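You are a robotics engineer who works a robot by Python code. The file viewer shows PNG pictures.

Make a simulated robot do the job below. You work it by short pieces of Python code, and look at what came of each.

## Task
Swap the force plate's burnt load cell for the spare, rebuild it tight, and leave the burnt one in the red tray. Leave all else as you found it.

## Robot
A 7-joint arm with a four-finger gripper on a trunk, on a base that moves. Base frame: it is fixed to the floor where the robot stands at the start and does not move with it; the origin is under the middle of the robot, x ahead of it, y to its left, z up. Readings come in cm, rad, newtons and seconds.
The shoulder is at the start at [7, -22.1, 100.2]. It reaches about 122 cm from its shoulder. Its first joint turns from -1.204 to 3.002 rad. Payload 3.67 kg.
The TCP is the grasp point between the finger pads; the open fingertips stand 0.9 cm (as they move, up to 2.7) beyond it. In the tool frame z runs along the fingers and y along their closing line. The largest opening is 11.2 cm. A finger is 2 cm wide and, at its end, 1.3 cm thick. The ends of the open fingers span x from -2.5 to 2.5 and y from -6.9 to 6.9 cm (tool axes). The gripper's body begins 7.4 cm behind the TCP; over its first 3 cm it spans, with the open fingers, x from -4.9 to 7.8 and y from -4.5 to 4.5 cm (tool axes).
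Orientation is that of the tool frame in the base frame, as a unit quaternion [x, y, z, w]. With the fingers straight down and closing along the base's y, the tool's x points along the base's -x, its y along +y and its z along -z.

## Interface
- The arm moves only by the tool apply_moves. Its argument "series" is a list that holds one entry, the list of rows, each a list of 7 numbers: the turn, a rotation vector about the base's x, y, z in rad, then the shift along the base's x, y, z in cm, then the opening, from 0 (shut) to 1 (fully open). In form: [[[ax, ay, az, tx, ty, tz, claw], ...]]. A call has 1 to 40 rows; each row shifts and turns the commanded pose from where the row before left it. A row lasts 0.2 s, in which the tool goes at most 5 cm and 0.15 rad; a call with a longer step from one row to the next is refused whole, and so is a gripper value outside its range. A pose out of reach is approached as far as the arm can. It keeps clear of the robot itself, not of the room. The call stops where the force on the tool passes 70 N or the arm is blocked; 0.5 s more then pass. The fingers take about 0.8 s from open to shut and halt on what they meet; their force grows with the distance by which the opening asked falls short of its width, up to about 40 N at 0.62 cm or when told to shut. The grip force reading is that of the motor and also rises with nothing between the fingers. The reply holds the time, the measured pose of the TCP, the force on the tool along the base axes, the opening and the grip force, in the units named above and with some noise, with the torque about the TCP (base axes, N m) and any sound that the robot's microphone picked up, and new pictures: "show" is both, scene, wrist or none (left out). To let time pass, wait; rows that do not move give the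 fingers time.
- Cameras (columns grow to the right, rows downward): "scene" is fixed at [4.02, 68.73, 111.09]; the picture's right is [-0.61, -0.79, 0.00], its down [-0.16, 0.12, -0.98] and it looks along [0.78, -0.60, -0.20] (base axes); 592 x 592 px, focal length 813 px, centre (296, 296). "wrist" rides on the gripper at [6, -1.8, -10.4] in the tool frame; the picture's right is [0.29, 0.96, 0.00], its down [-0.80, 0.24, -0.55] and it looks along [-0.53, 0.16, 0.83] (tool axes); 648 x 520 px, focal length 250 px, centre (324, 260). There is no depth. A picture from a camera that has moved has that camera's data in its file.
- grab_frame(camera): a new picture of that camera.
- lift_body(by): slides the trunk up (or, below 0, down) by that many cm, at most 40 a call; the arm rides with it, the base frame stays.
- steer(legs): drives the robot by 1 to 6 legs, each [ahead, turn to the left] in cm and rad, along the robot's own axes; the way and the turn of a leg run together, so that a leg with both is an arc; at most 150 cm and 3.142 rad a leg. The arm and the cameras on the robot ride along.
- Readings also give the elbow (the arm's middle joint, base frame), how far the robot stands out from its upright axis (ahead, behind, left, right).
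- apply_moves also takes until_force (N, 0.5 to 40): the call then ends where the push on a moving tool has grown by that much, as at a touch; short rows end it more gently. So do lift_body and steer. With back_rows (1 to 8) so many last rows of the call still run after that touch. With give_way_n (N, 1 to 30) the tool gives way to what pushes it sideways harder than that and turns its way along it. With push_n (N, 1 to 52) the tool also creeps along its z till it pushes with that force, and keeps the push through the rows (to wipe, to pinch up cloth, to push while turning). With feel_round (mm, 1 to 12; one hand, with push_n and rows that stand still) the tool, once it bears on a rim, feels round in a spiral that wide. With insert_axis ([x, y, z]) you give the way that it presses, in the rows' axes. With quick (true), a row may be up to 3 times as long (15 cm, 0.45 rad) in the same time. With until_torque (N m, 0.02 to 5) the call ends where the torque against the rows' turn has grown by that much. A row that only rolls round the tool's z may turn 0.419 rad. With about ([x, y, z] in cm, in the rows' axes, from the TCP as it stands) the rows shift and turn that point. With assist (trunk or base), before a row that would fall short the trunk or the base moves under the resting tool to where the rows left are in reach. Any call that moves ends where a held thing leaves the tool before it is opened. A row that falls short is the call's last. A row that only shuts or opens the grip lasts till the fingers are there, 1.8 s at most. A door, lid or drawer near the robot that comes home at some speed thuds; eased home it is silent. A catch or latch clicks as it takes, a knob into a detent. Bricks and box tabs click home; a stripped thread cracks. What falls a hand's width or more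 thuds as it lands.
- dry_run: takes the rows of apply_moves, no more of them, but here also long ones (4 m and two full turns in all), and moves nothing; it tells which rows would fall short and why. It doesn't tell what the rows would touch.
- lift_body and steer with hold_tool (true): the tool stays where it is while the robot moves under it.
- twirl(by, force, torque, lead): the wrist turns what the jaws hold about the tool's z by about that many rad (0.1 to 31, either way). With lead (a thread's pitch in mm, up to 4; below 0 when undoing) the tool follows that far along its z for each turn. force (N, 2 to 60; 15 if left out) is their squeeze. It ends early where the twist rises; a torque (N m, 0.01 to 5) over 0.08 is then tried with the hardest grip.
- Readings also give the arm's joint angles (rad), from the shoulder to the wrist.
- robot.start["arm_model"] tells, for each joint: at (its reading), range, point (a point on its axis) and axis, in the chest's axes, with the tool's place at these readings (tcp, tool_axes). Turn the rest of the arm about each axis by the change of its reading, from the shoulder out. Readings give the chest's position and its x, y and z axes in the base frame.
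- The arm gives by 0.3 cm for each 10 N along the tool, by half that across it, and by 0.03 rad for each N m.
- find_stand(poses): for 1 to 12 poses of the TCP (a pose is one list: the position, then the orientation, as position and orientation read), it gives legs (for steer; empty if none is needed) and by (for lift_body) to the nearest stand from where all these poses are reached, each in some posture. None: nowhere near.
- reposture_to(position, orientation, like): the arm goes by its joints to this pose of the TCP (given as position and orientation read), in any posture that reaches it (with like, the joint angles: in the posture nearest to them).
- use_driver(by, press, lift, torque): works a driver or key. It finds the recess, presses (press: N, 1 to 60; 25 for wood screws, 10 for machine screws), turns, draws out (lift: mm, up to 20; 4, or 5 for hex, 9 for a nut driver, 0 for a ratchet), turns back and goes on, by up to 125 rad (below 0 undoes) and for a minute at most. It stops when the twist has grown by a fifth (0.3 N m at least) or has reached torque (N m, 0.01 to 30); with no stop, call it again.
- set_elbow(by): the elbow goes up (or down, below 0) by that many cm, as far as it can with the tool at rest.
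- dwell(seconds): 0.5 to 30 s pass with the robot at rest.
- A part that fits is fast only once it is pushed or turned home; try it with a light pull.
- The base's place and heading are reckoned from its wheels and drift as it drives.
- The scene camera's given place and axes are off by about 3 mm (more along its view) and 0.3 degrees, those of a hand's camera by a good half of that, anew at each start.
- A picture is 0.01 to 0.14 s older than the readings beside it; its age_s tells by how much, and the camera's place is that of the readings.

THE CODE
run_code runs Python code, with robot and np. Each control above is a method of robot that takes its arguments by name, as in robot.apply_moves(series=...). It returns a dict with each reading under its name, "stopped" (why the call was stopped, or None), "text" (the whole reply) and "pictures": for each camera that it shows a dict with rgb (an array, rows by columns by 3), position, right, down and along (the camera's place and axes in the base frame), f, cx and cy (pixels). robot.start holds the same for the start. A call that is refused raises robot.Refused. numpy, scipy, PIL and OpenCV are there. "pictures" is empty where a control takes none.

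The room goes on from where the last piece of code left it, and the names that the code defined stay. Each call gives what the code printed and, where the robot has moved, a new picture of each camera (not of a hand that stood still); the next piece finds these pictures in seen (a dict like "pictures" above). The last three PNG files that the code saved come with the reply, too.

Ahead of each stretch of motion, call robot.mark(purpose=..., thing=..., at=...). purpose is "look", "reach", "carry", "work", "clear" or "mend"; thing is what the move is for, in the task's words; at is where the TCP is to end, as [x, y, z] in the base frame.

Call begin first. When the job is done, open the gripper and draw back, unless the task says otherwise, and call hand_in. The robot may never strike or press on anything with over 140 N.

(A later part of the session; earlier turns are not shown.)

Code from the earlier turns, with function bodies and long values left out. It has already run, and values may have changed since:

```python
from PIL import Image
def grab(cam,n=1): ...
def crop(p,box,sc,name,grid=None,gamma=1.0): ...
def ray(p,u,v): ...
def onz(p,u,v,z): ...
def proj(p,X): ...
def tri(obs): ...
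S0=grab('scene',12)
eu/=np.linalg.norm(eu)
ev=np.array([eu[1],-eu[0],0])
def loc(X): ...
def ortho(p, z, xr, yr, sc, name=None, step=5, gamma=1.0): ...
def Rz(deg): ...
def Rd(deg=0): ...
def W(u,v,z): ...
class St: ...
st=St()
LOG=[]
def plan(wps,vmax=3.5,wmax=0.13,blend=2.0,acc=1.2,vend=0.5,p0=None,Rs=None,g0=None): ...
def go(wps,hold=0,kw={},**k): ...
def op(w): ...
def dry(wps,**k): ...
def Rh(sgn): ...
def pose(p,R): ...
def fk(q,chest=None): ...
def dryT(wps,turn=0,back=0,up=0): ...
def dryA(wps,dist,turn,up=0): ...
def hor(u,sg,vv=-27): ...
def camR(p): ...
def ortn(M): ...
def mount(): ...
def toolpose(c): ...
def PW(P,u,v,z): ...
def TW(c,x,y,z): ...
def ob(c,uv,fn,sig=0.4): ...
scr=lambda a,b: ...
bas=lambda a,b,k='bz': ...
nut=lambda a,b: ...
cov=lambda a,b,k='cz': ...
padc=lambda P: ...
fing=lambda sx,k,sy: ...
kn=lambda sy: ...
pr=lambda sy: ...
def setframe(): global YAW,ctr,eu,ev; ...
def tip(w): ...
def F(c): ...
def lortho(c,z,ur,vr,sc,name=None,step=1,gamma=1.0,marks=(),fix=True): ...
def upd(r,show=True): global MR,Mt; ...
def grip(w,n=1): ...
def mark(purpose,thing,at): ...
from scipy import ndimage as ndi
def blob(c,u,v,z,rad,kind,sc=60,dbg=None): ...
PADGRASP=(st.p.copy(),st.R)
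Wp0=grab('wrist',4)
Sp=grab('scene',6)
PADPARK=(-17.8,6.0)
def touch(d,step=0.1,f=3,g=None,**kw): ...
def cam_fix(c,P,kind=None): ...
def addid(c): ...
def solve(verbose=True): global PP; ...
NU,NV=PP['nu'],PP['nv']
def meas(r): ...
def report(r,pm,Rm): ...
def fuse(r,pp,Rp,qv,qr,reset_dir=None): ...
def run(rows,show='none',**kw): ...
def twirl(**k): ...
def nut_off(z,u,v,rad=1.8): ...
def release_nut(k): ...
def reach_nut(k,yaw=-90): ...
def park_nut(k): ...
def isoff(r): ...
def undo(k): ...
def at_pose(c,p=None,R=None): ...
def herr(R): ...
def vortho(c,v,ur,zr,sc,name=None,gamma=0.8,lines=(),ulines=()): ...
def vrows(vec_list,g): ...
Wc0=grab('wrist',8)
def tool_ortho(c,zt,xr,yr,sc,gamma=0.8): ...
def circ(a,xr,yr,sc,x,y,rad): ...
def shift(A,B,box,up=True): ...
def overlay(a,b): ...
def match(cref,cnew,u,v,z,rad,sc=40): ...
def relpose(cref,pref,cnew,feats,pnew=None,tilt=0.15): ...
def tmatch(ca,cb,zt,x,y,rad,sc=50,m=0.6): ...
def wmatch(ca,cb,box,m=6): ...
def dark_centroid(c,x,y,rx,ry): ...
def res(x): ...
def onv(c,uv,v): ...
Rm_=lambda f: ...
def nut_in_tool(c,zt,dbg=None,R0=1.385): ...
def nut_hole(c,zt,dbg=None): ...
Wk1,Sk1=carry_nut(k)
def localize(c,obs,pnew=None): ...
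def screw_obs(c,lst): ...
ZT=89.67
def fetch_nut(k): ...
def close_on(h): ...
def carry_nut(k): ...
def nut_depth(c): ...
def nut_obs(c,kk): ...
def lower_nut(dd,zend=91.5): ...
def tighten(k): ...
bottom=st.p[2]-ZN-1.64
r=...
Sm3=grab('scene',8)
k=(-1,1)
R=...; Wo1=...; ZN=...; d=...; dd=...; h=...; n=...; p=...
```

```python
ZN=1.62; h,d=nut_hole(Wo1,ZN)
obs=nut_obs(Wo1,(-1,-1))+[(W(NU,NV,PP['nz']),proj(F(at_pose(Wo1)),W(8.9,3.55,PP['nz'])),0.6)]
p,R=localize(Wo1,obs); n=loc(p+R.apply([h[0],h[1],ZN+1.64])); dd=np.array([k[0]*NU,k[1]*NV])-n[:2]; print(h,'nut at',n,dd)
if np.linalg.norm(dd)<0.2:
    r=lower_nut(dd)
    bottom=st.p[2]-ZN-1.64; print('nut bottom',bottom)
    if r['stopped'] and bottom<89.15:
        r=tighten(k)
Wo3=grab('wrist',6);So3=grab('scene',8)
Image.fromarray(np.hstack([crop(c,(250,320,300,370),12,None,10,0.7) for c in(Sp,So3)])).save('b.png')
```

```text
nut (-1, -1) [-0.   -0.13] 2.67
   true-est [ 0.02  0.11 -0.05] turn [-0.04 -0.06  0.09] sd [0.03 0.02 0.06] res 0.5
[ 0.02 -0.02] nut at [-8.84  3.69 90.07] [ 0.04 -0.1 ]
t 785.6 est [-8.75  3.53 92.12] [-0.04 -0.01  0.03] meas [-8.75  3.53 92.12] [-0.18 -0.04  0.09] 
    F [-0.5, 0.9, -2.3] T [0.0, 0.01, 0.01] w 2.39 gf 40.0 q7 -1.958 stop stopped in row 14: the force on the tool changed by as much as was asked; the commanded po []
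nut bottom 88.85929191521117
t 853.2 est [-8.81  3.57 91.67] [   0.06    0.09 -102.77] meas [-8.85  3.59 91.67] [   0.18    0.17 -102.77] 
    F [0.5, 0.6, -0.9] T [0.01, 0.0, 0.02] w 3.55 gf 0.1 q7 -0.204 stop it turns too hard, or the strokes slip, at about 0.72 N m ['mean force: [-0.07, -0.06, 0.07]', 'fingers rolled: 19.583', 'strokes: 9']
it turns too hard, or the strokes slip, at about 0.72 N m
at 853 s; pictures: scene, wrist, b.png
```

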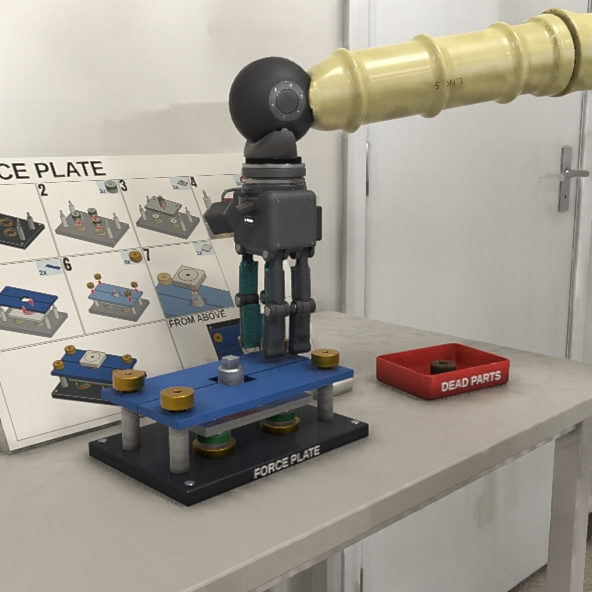

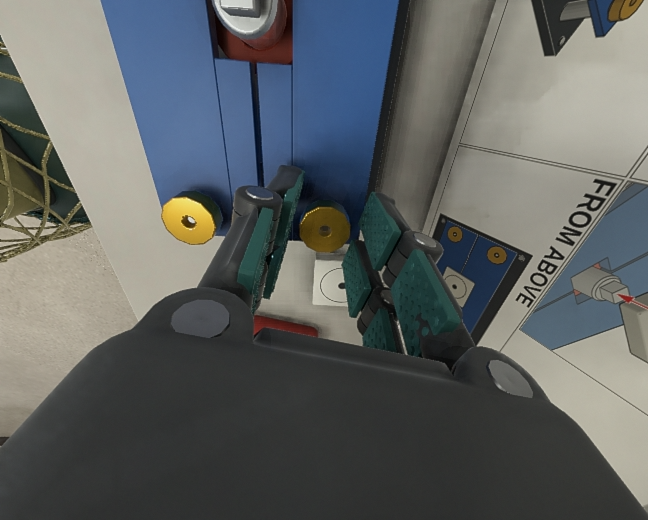

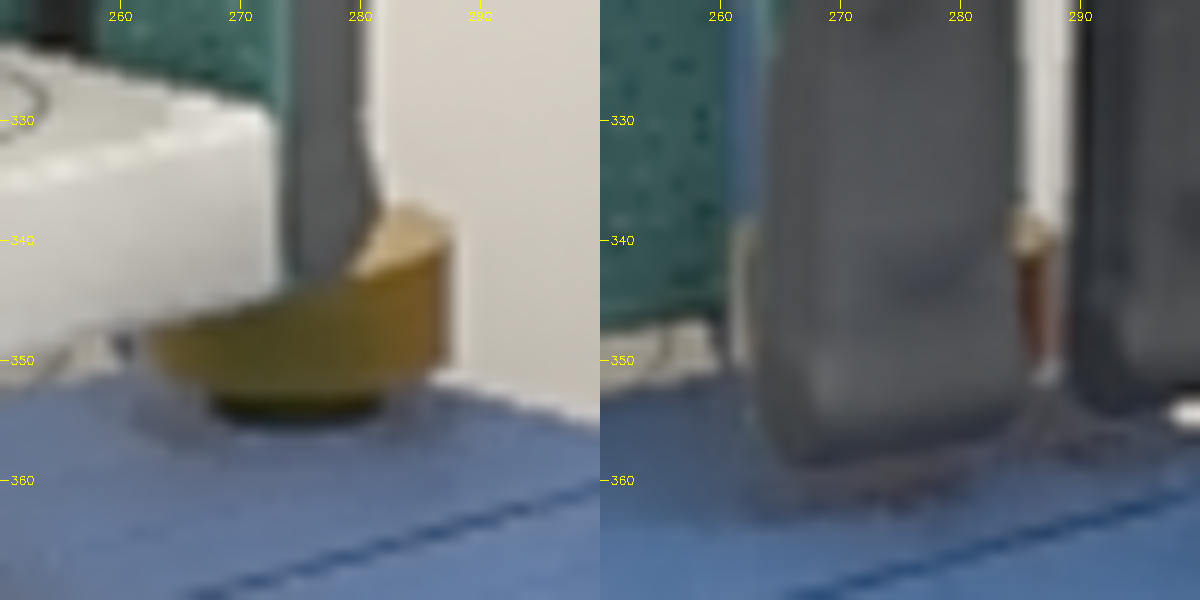

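```python
q,d,uv=blob(at_pose(Wo1,p,R),*PADPARK,83.4,0.9,'dark'); print(q,d)
lortho(at_pose(Wo1,p,R),83.4,(PADPARK[0]-4,PADPARK[0]+4),(PADPARK[1]-4,PADPARK[1]+4),80,'c.png')
l=loc(st.p); y0=np.degrees((st.R*Rd().inv()).as_rotvec()[2])
mark('reach','force plate top pad',W(q[0],q[1],84.72))
mid=(l[:2]+q)/2
r=go([(W(l[0],l[1],95.2),None,None),(W(*mid,95.8),Rd(y0*0.5),op(5.5)),(W(q[0],q[1],95.0),Rd(0),op(6.9)),(W(q[0],q[1],84.72),None,None)],blend=1.8,wmax=0.145,vend=0.35)
Wr0=grab('wrist',8);Sr0=grab('scene',10)
ims=[tool_ortho(c,zt,(-4,4),(-4,4),70) for c,zt in((Wp0,1.09),(Wr0,1.28))]
Image.fromarray(np.hstack([ims[1],overlay(*ims)])).save('a.png')
crop(Sr0,(90,325,370,440),5,'b.png',20,0.8);
```

```text
[-17.93   6.03] 0.8060433272884581
t 857.7 est [-17.95   6.03  84.65] [ 0.07 -0.01 -0.02] meas [-17.97   6.03  84.58] [ 0.18 -0.01 -0.04] 
    F [-0.2, -1.1, -0.5] T [-0.03, 0.01, -0.02] w 6.91 gf 0.1 q7 -2.042 stop  []
at 858 s; pictures: scene, wrist, c.png, a.png, b.png
```

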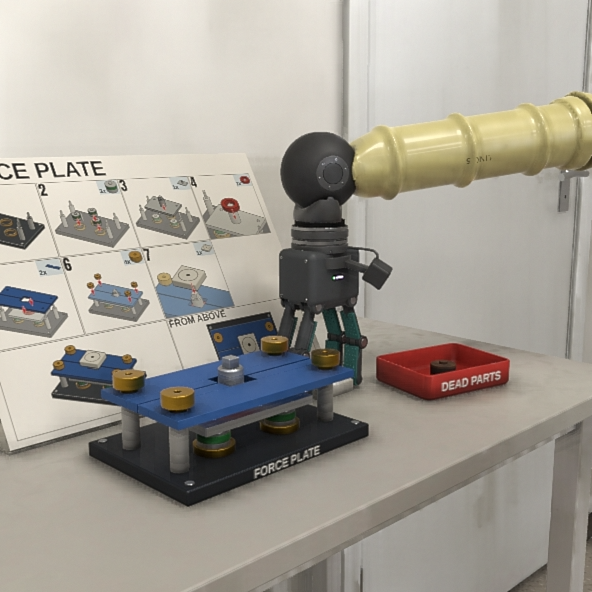

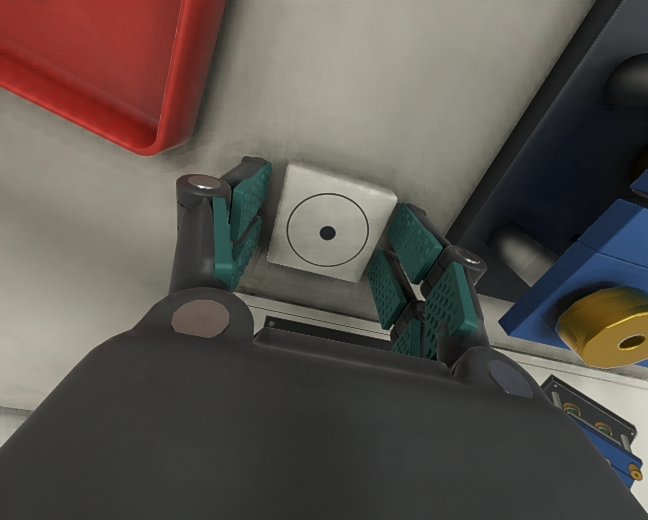

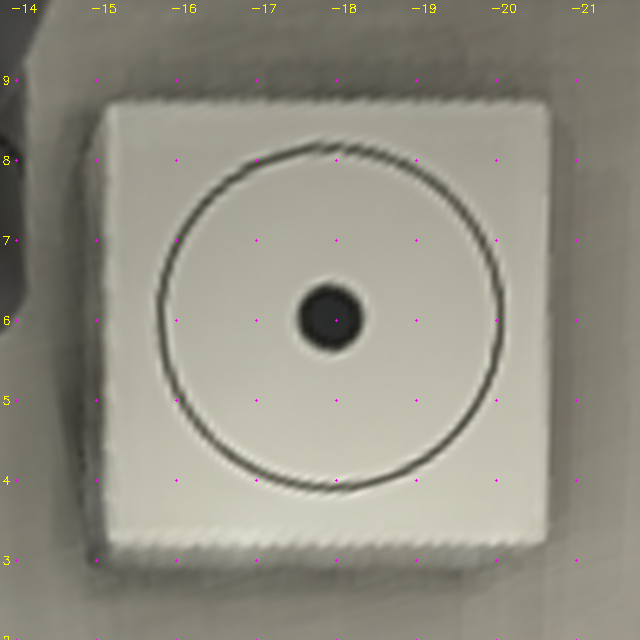

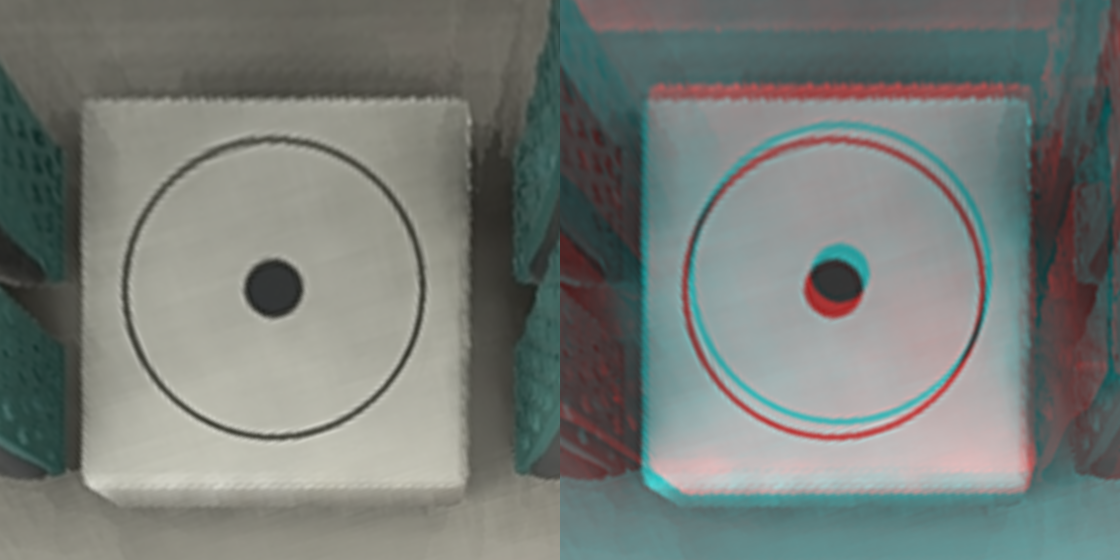

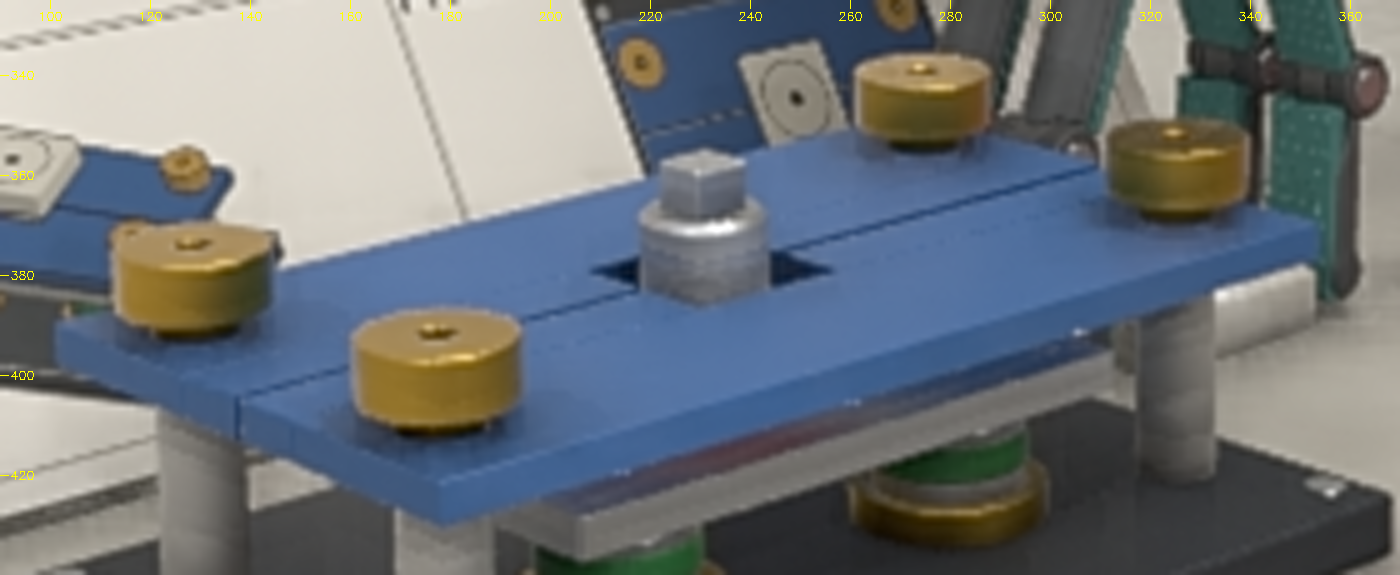

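```python
grip(0,1)
mark('carry','force plate top pad',W(0,0,92.55))
l=loc(st.p)
r=go([(W(l[0],l[1],95.8),None,None),(W(0.02,0.14,96.0),Rd(0),None),(W(0.02,0.14,93.9),None,None)],blend=1.8,vmax=3.2,vend=0.35)
Wr1=grab('wrist',8);Sr1=grab('scene',10)
def pad_in_tool(c):
    zt=1.3
    for it in range(3):
        sc=80;rad=2.5; g=tool_ortho(c,zt,(-rad,rad),(-rad,rad),sc,1.0).mean(2)
        sub=g[130:270,130:270]; m=sub<(sub.min()+np.median(sub))/2; r_,c_=ndi.center_of_mass(m); cx=(r_+130.5)/sc-rad; cy=rad-(c_+130.5)/sc
        rr=[]
        for th in np.radians(np.arange(0,360,6)):
            rs=np.arange(1.9,2.35,0.005); pr=ndi.map_coordinates(ndi.gaussian_filter(g,1.5),[(cx+rs*np.cos(th)+rad)*sc-.5,(rad-cy-rs*np.sin(th))*sc-.5],order=1); rr.append(rs[pr.argmin()])
        Rr=np.median(rr)
        if RREF is None: return Rr
        zt=(zt+10.45)*RREF/Rr-10.45
    return np.array([cx,cy,zt])
RREF=None; Rr=pad_in_tool(Wp0); RREF=Rr*(1.09+10.45)/(1.3+10.45); print('ring radius',RREF,'first grasp',pad_in_tool(Wp0))
pt=pad_in_tool(Wr1); print('pad in tool',pt)
obs=screw_obs(Wr1,[(1,-1),(-1,-1)])+nut_obs(Wr1,(1,-1))+nut_obs(Wr1,(-1,-1))
p,R=localize(Wr1,obs); n=loc(p+R.apply(pt)); print('pad centre',n,'yaw',np.degrees((R*Rd().inv()).as_rotvec()))
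# same measure for the first grasp, and the spigot now
def obs_at(c,ps):
    sp,sR=st.p,st.R; st.p,st.R=ps
    o=screw_obs(c,[(1,-1),(-1,-1)])+nut_obs(c,(1,-1))+nut_obs(c,(-1,-1)); pp,RR=localize(c,o); st.p,st.R=sp,sR; return pp,RR
p0,R0_=obs_at(Wp0,PADGRASP); print('pad at first',loc(p0+R0_.apply(pad_in_tool(Wp0))),np.degrees((R0_*Rd().inv()).as_rotvec()))
pk,Rk=localize(Wk1,[(W(a*PP['su'],-PP['sv'],PP['szz']),blob(at_pose(Wk1,W(8.83,-3.59,93.28),Rd()),a*PP['su'],-PP['sv'],PP['szz'],0.7,'bright')[2],0.4) for a in(1,-1)],(W(8.83,-3.59,93.28),Rd()))
ims=[lortho(at_pose(Wk1,pk,Rk),90.65,(-1.5,1.5),(-1.5,1.5),160,marks=[(0,0,.55)]),lortho(at_pose(Wc0,W(0.01,-0.01,93.99),Rd(-90)),90.65,(-1.5,1.5),(-1.5,1.5),160,marks=[(0,0,.55)])]
Image.fromarray(np.hstack(ims)).save('a.png')
print('post now vs first px',shift(Sp,Sr0,(215,360,250,386)))
```

```text
t 858.7 est [-17.96   6.04  84.66] [ 0.12  0.01 -0.02] meas [-17.97   6.06  84.69] [ 0.24  0.04 -0.02] 
    F [-0.1, 0.1, -0.3] T [-0.01, -0.01, 0.02] w 5.61 gf 39.5 q7 -2.044 stop  ['mean force: [0.01, -0.11, 0.51]']
t 861.6 est [ 0.02  0.09 93.95] [ 0.    0.04 -0.02] meas [ 0.01  0.02 94.04] [ 0.    0.19 -0.07] 
    F [-0.3, 0.3, 0.4] T [0.01, 0.01, 0.0] w 5.61 gf 39.8 q7 -1.866 stop  []
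ring radius 2.1263063829787177 first grasp [-0.1  0.   1.1]
pad in tool [ 0.15 -0.    1.24]
   screw (1, -1) [-0.03  0.04] 0.75
   screw (-1, -1) [0.04 0.07] 0.71
   nut (1, -1) [-0.07  0.  ] 2.69
   nut (-1, -1) [0.04 0.05] 2.69
   true-est [-0.01 -0.04  0.07] turn [ 0.06 -0.03 -0.1 ] sd [0.03 0.02 0.03] res 0.5
pad centre [ 0.01 -0.1  92.78] yaw [-0.04  0.1  -0.11]
   screw (1, -1) [ 0.08 -0.08] 0.75
   screw (-1, -1) [ 0.05 -0.07] 0.73
   nut (1, -1) [ 0.04 -0.07] 2.71
   nut (-1, -1) [ 0.04 -0.06] 2.71
   true-est [-0.04  0.06 -0.01] turn [-0.06 -0.07 -0.03] sd [0.03 0.02 0.03] res 0.5
pad at first [-0.01  0.05 91.22] [ 0.07 -0.3  -0.15]
   true-est [-0.02  0.02  0.02] turn [-0.02 -0.04 -0.04] sd [0.04 0.04 0.05] res 0.1
post now vs first px (array([-0.69, -0.06]), 0.908)
at 862 s; pictures: scene, wrist, a.png
```

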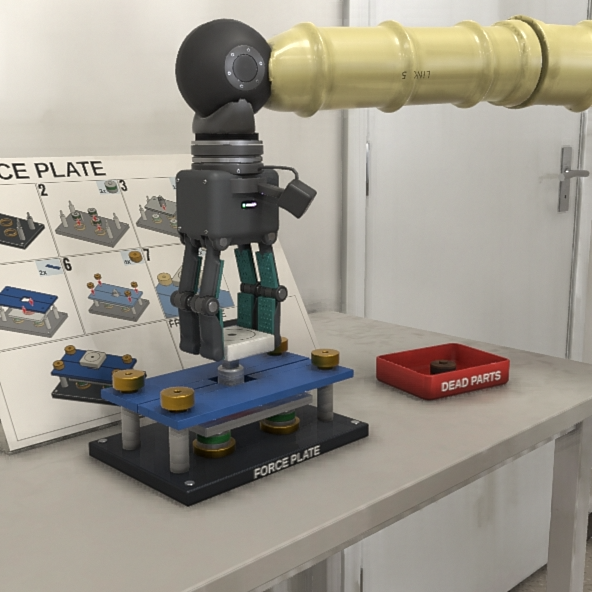

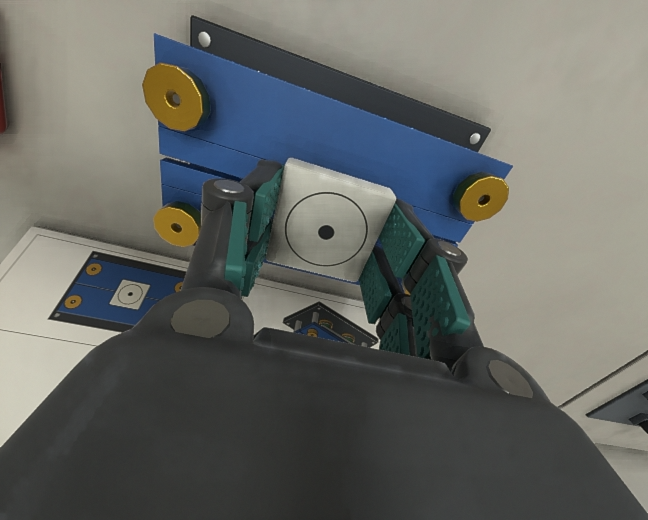

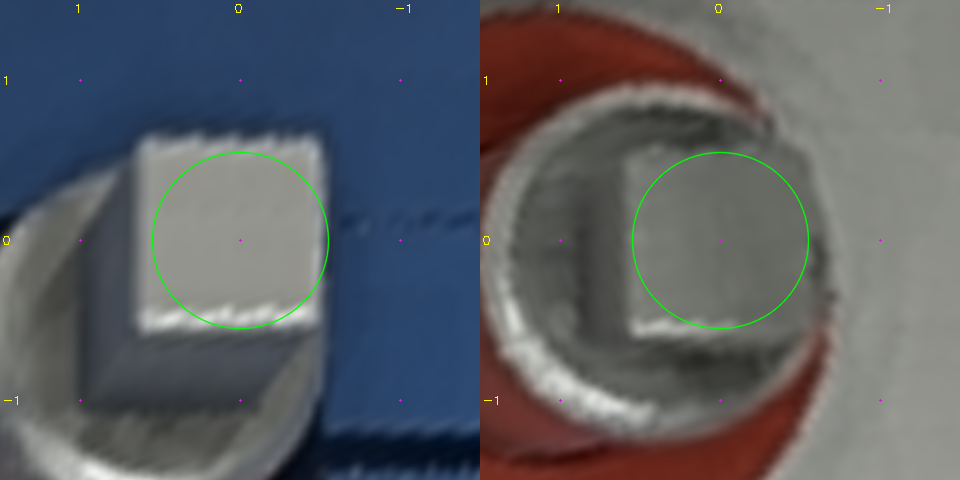

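```python
rows=vrows([0.03*eu+0.17*ev+np.array([0,0,-0.1])],0)+vrows([[0,0,-0.12]]*15,0)
r=run(rows,until_force=6)
Wr2=grab('wrist',8);Sr2=grab('scene',10)
obs=screw_obs(Wr2,[(1,-1),(-1,-1)])+nut_obs(Wr2,(1,-1))+nut_obs(Wr2,(-1,-1))
p,R=localize(Wr2,obs); print('pad centre',loc(p+R.apply(pad_in_tool(Wr2))))
Image.fromarray(np.vstack([crop(c,(170,325,300,395),8,None,10,0.8) for c in(S0,Sr2)])).save('b.png')
```

```text
t 865.5 est [ 0.07  0.24 92.49] [ 0.03  0.05 -0.03] meas [ 0.07  0.24 92.49] [ 0.13  0.09 -0.1 ] 
    F [-0.1, 0.3, 0.9] T [0.06, -0.02, 0.02] w 5.61 gf 39.9 q7 -1.864 stop stopped in row 16: the force on the tool changed by as much as was asked; the commanded po ['heard: snap']
   screw (1, -1) [ 0.   -0.04] 0.74
   screw (-1, -1) [-0.01 -0.02] 0.71
   nut (1, -1) [-0.02 -0.05] 2.71
   nut (-1, -1) [-0.01 -0.01] 2.71
   true-est [-0.    0.03 -0.  ] turn [-0.02  0.01 -0.08] sd [0.03 0.02 0.03] res 0.6
pad centre [ 0.07  0.12 91.25]
at 866 s; pictures: scene, wrist, b.png
```

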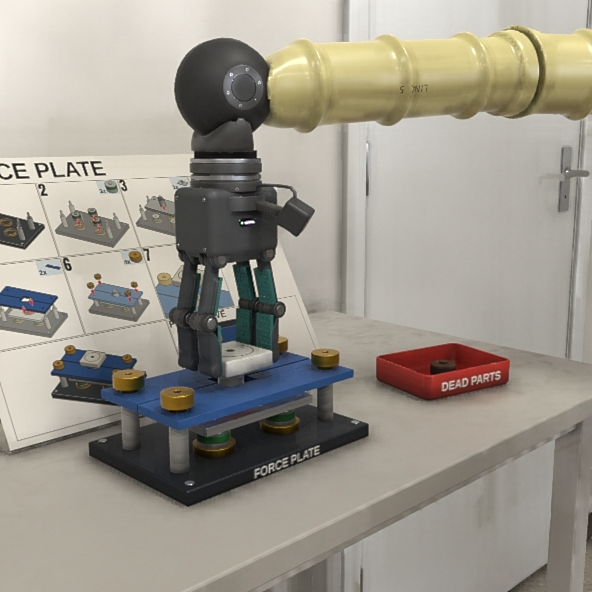

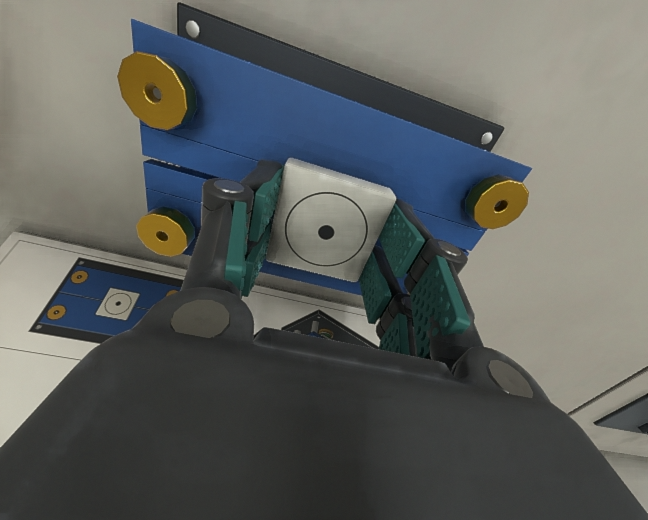

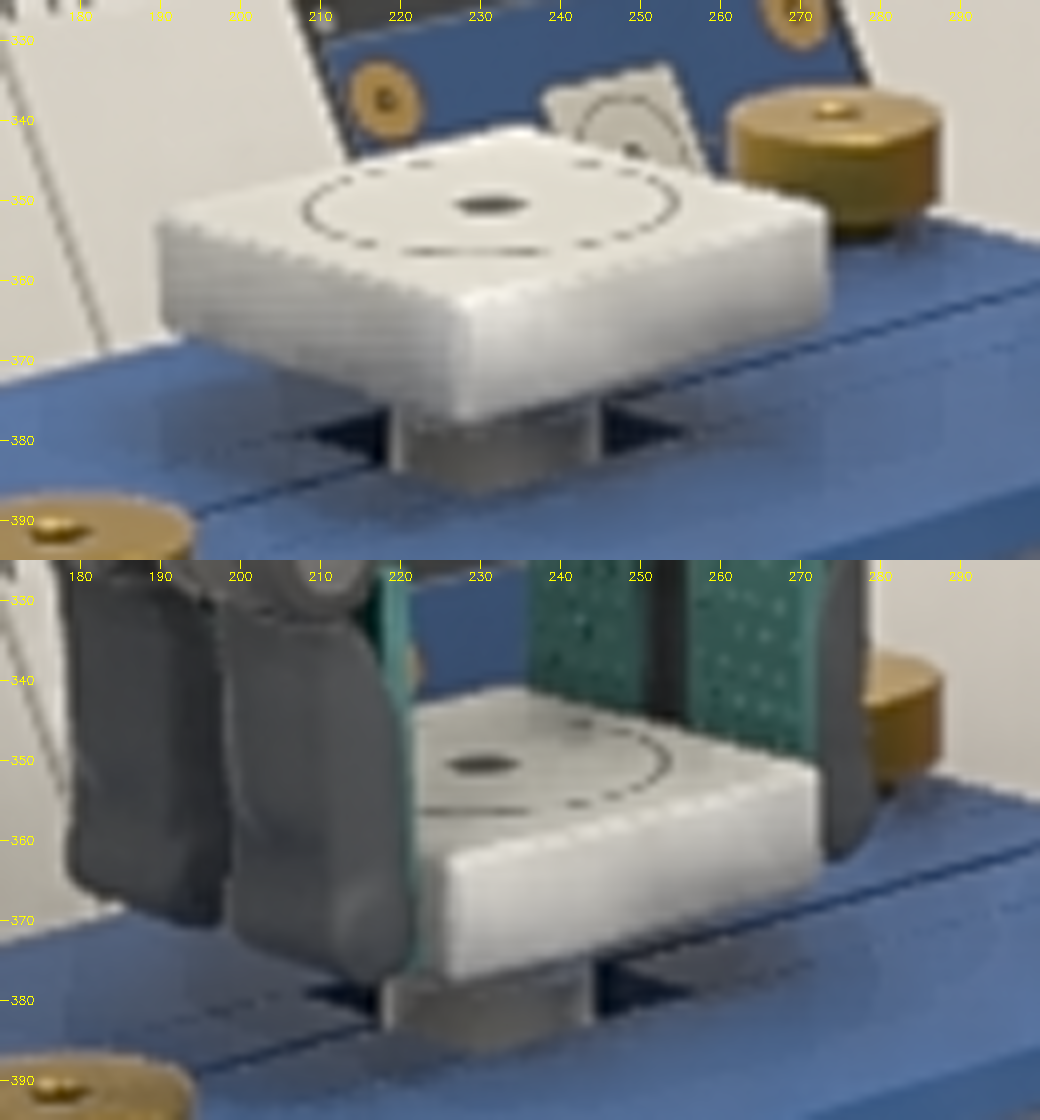

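```python
mark('work','check the top pad with a light pull',st.p+[0,0,0.2])
r=run(vrows([[0,0,0.07]]*3+[[0,0,0]]*4,0),until_force=4)
Sr3=grab('scene',10)
print('carrier px',shift(Sr2,Sr3,(198,426,232,440)),'pad px',shift(Sr2,Sr3,(223,345,270,378)))
Image.fromarray(np.vstack([crop(c,(180,335,330,455),5,None,10,0.8) for c in(Sr2,Sr3)])).save('b.png')
```

```text
t 867.0 est [ 0.04  0.25 92.44] [ 0.03  0.08 -0.04] meas [ 0.    0.25 92.44] [ 0.02  0.29 -0.09] 
    F [-1.6, 1.5, -1.5] T [0.03, 0.01, -0.02] w 5.61 gf 39.8 q7 -1.866 stop stopped in row 5: the force on the tool changed by as much as was asked; the commanded pos ['mean force: [-3.44, -1.22, -2.45]']
carrier px (array([-0.19, -0.03]), 0.989) pad px (array([-0.02, -0.19]), 0.992)
at 867 s; pictures: scene, wrist, b.png
```

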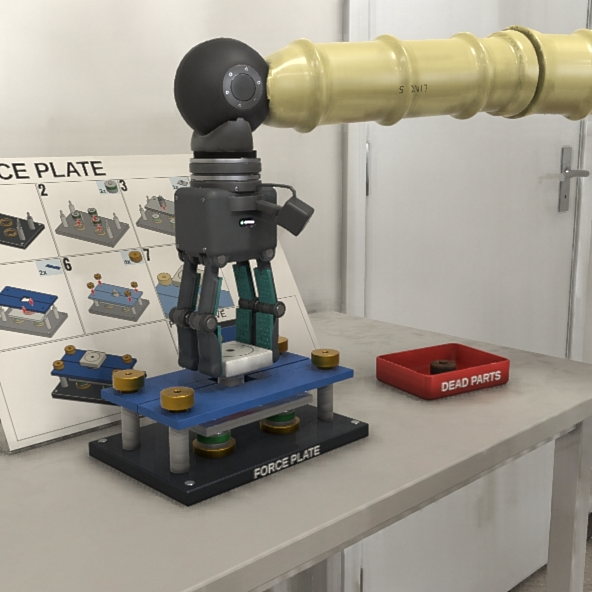

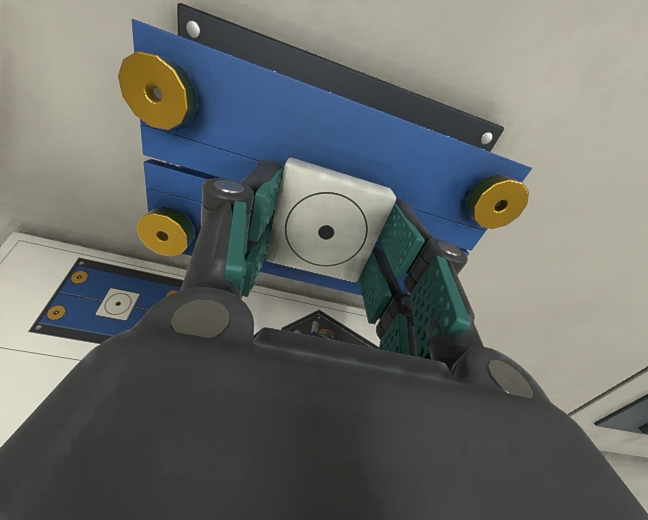

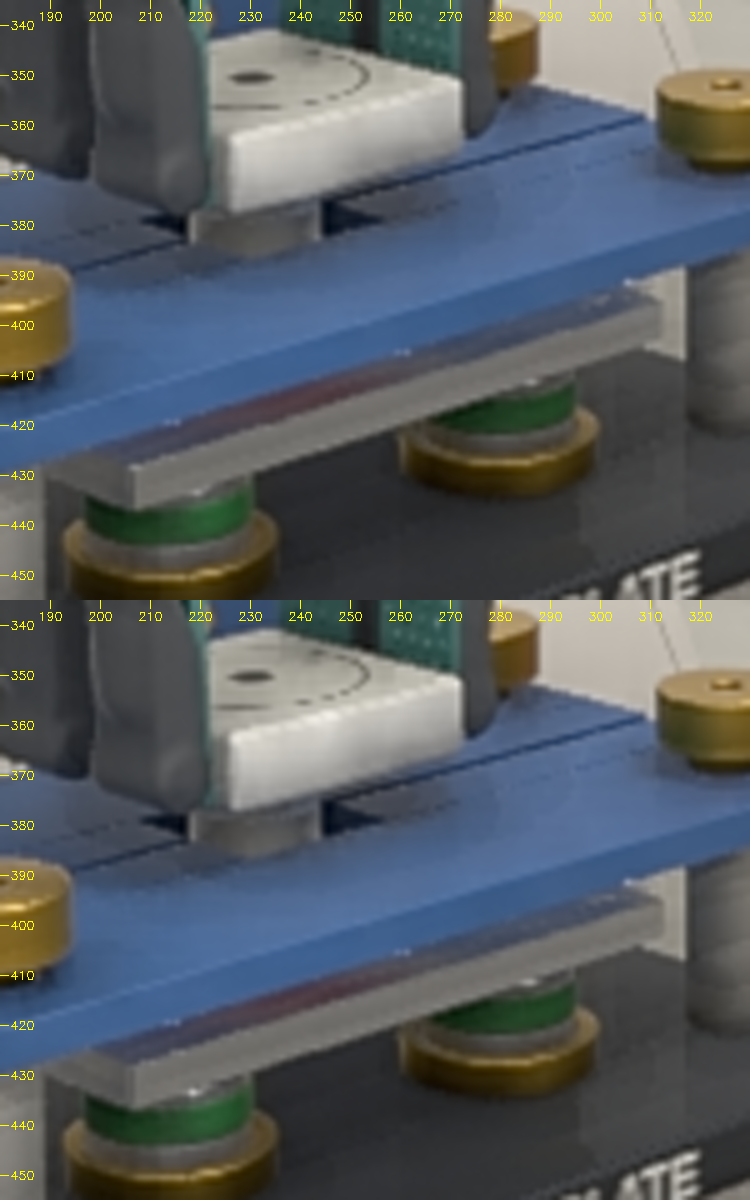

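```python
l=loc(st.p)
mark('clear','force plate top pad',W(-4,-6,104))
grip(7.2)
r=go([(W(l[0],l[1],98),None,op(8)),(W(-4,-6,104),None,1.0)],blend=2.5)
Wz=grab('wrist',10);Sz=grab('scene',12)
for nm,box in dict(pad=(195,342,272,378),FL=(158,384,197,414),RL=(112,369,146,394),FR=(309,346,342,371),RR=(262,335,289,350),carrier=(200,418,240,438),cover=(100,385,190,432),base=(85,430,200,510),tray=(375,375,512,402),board=(0,160,150,330)).items(): print(nm,shift(S0,Sz,box))
Image.fromarray(np.vstack([crop(c,(80,325,520,510),3.3,None,None,0.8) for c in(S0,Sz)])).save('a.png')
crop(Wz,(0,40,560,340),2.6,'b.png')
print([ (x['t'],x.get('heard')) for x in LOG if x.get('heard')])
```

```text
t 867.5 est [ 0.02  0.28 92.54] [ 0.03  0.12 -0.04] meas [-0.03  0.34 92.65] [ 0.08  0.35 -0.07] 
    F [-1.2, -0.1, 0.4] T [0.02, 0.02, 0.04] w 7.25 gf 0.2 q7 -1.868 stop  ['mean force: [-0.52, -0.34, -1.06]']
t 869.5 est [ -3.96  -6.05 104.  ] [ 0.06  0.12 -0.05] meas [ -3.88  -6.17 103.99] [ 0.21  0.11 -0.12] 
    F [0.2, 0.3, 0.9] T [0.0, -0.01, -0.01] w 11.06 gf 0.1 q7 -1.794 stop  []
pad (array([-0.19,  0.3 ]), 0.977)
FL (array([-0.16,  0.09]), 0.982)
RL (array([ 0.29, -0.03]), 0.978)
FR (array([-0.06,  0.1 ]), 0.995)
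RR (array([-0.08,  0.12]), 0.983)
carrier (array([0.2 , 0.12]), 0.9)
cover (array([ 0.18, -0.03]), 0.974)
base (array([ 0.05, -0.09]), 0.995)
tray (array([-0.13,  0.06]), 0.963)
board (array([-0.02,  0.01]), 0.997)
[(11.5, 'pop'), (865.5, 'snap')]
at 870 s; pictures: scene, wrist, a.png, b.png
```

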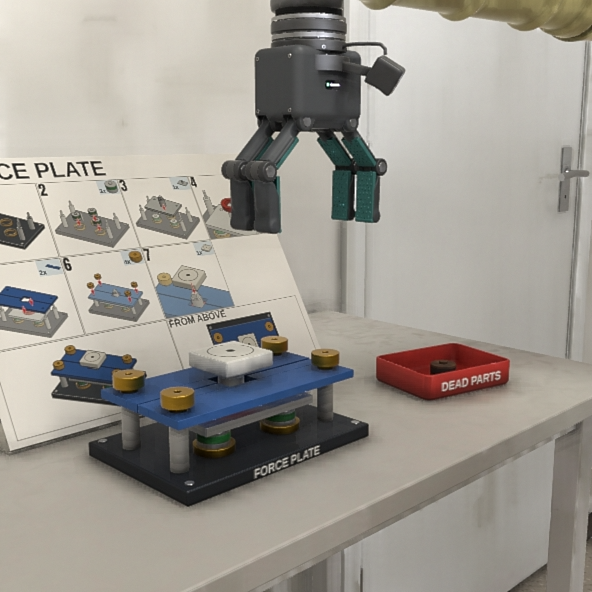

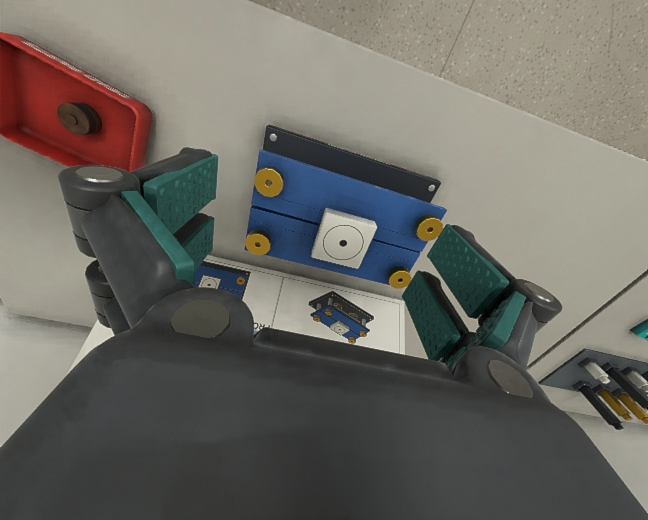

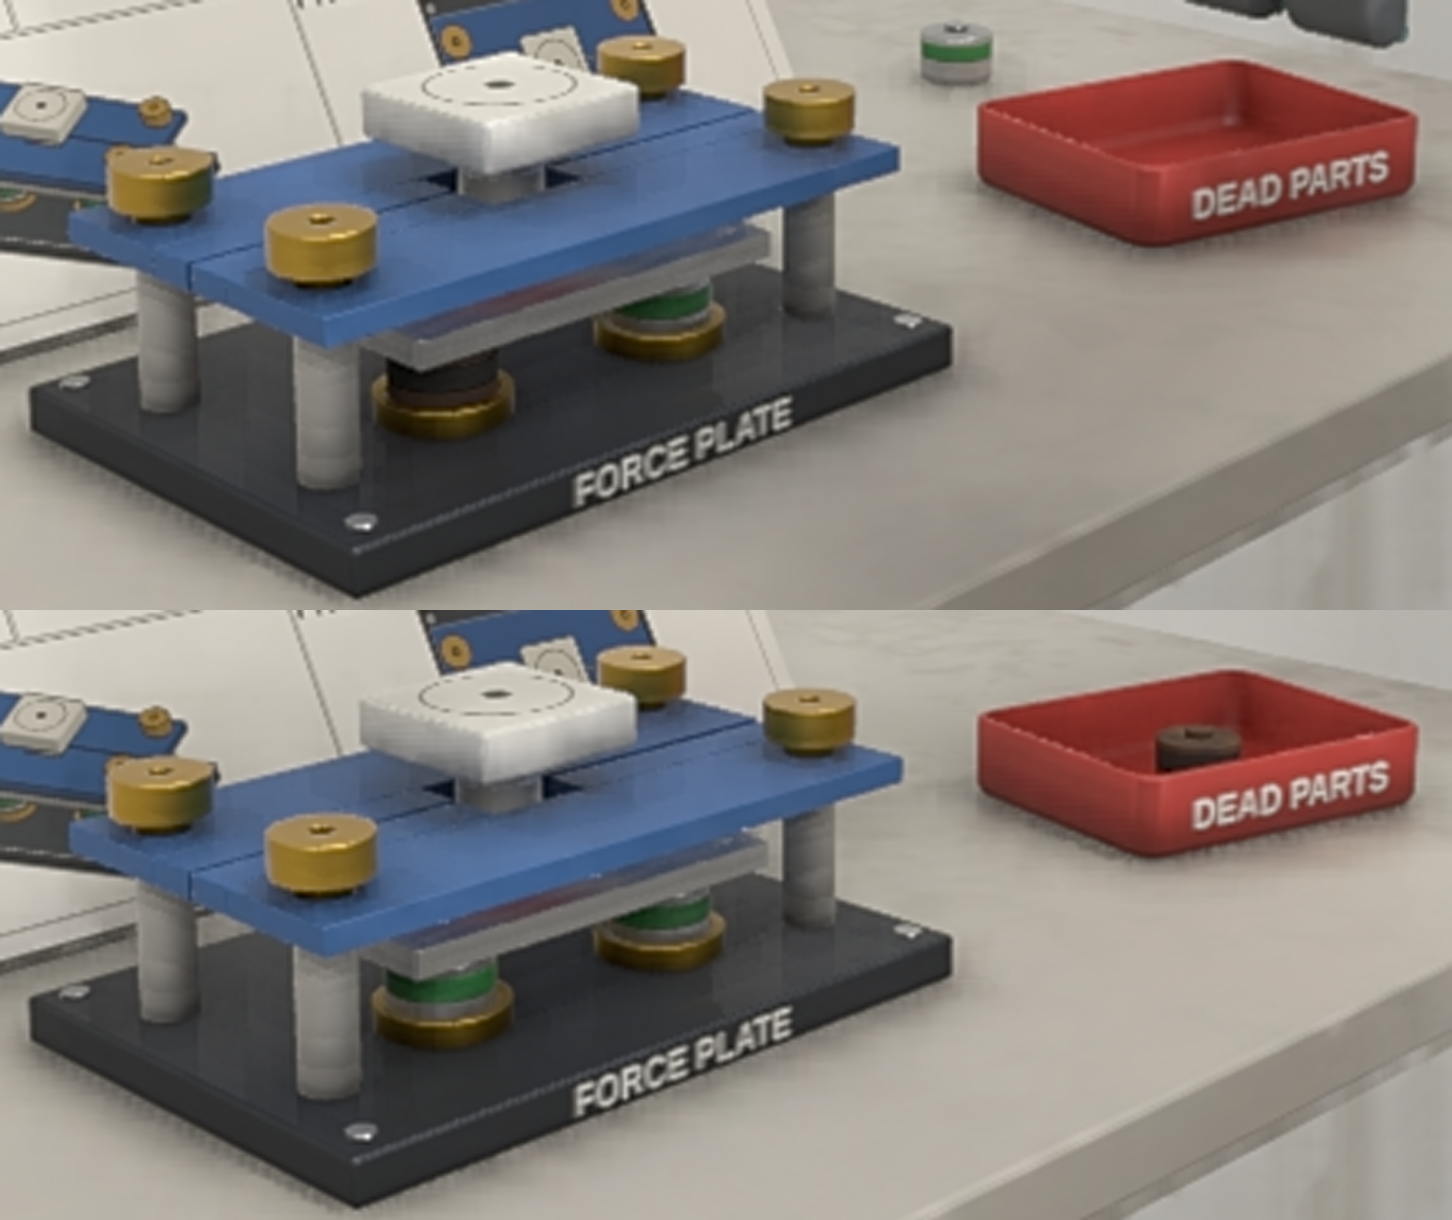

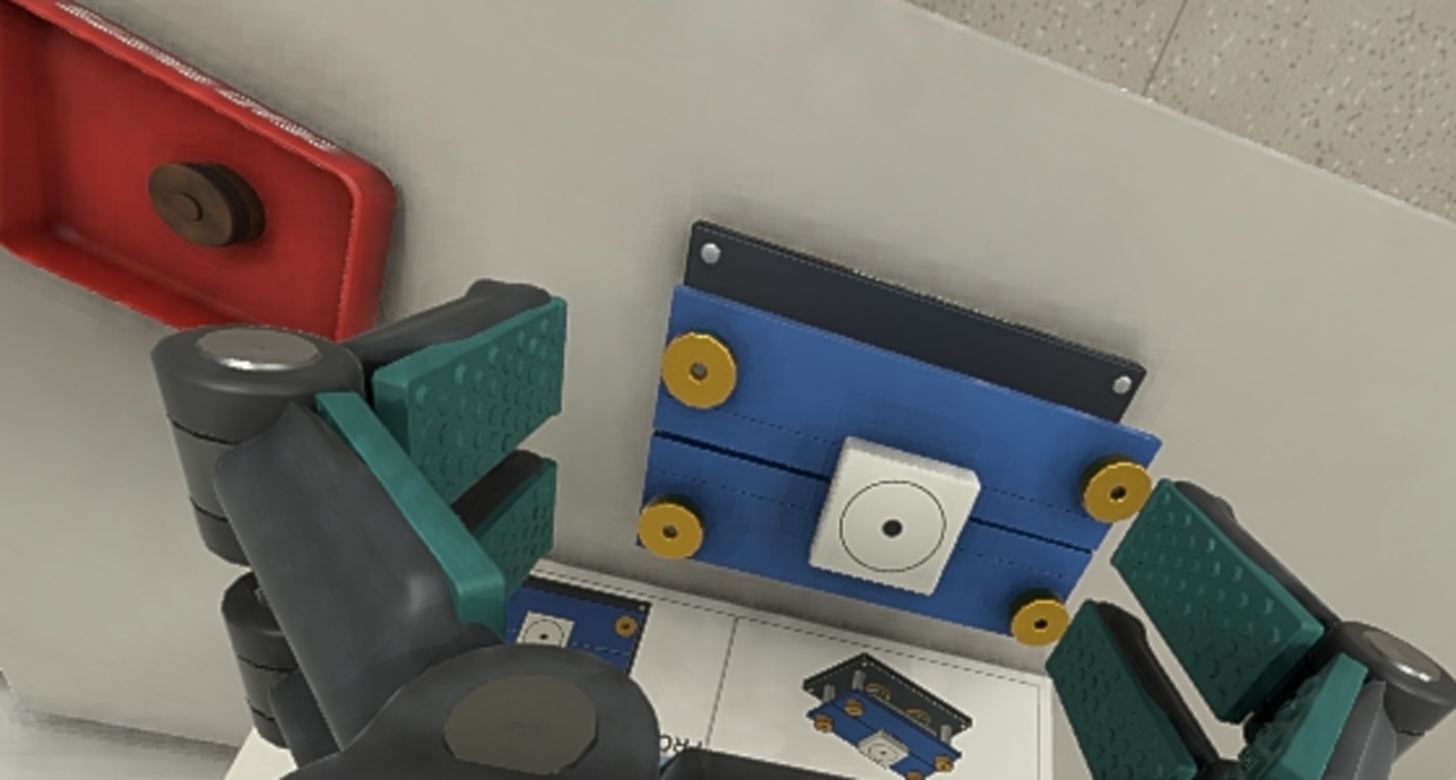

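Request:
hand_in()

```text
Handed in.
```

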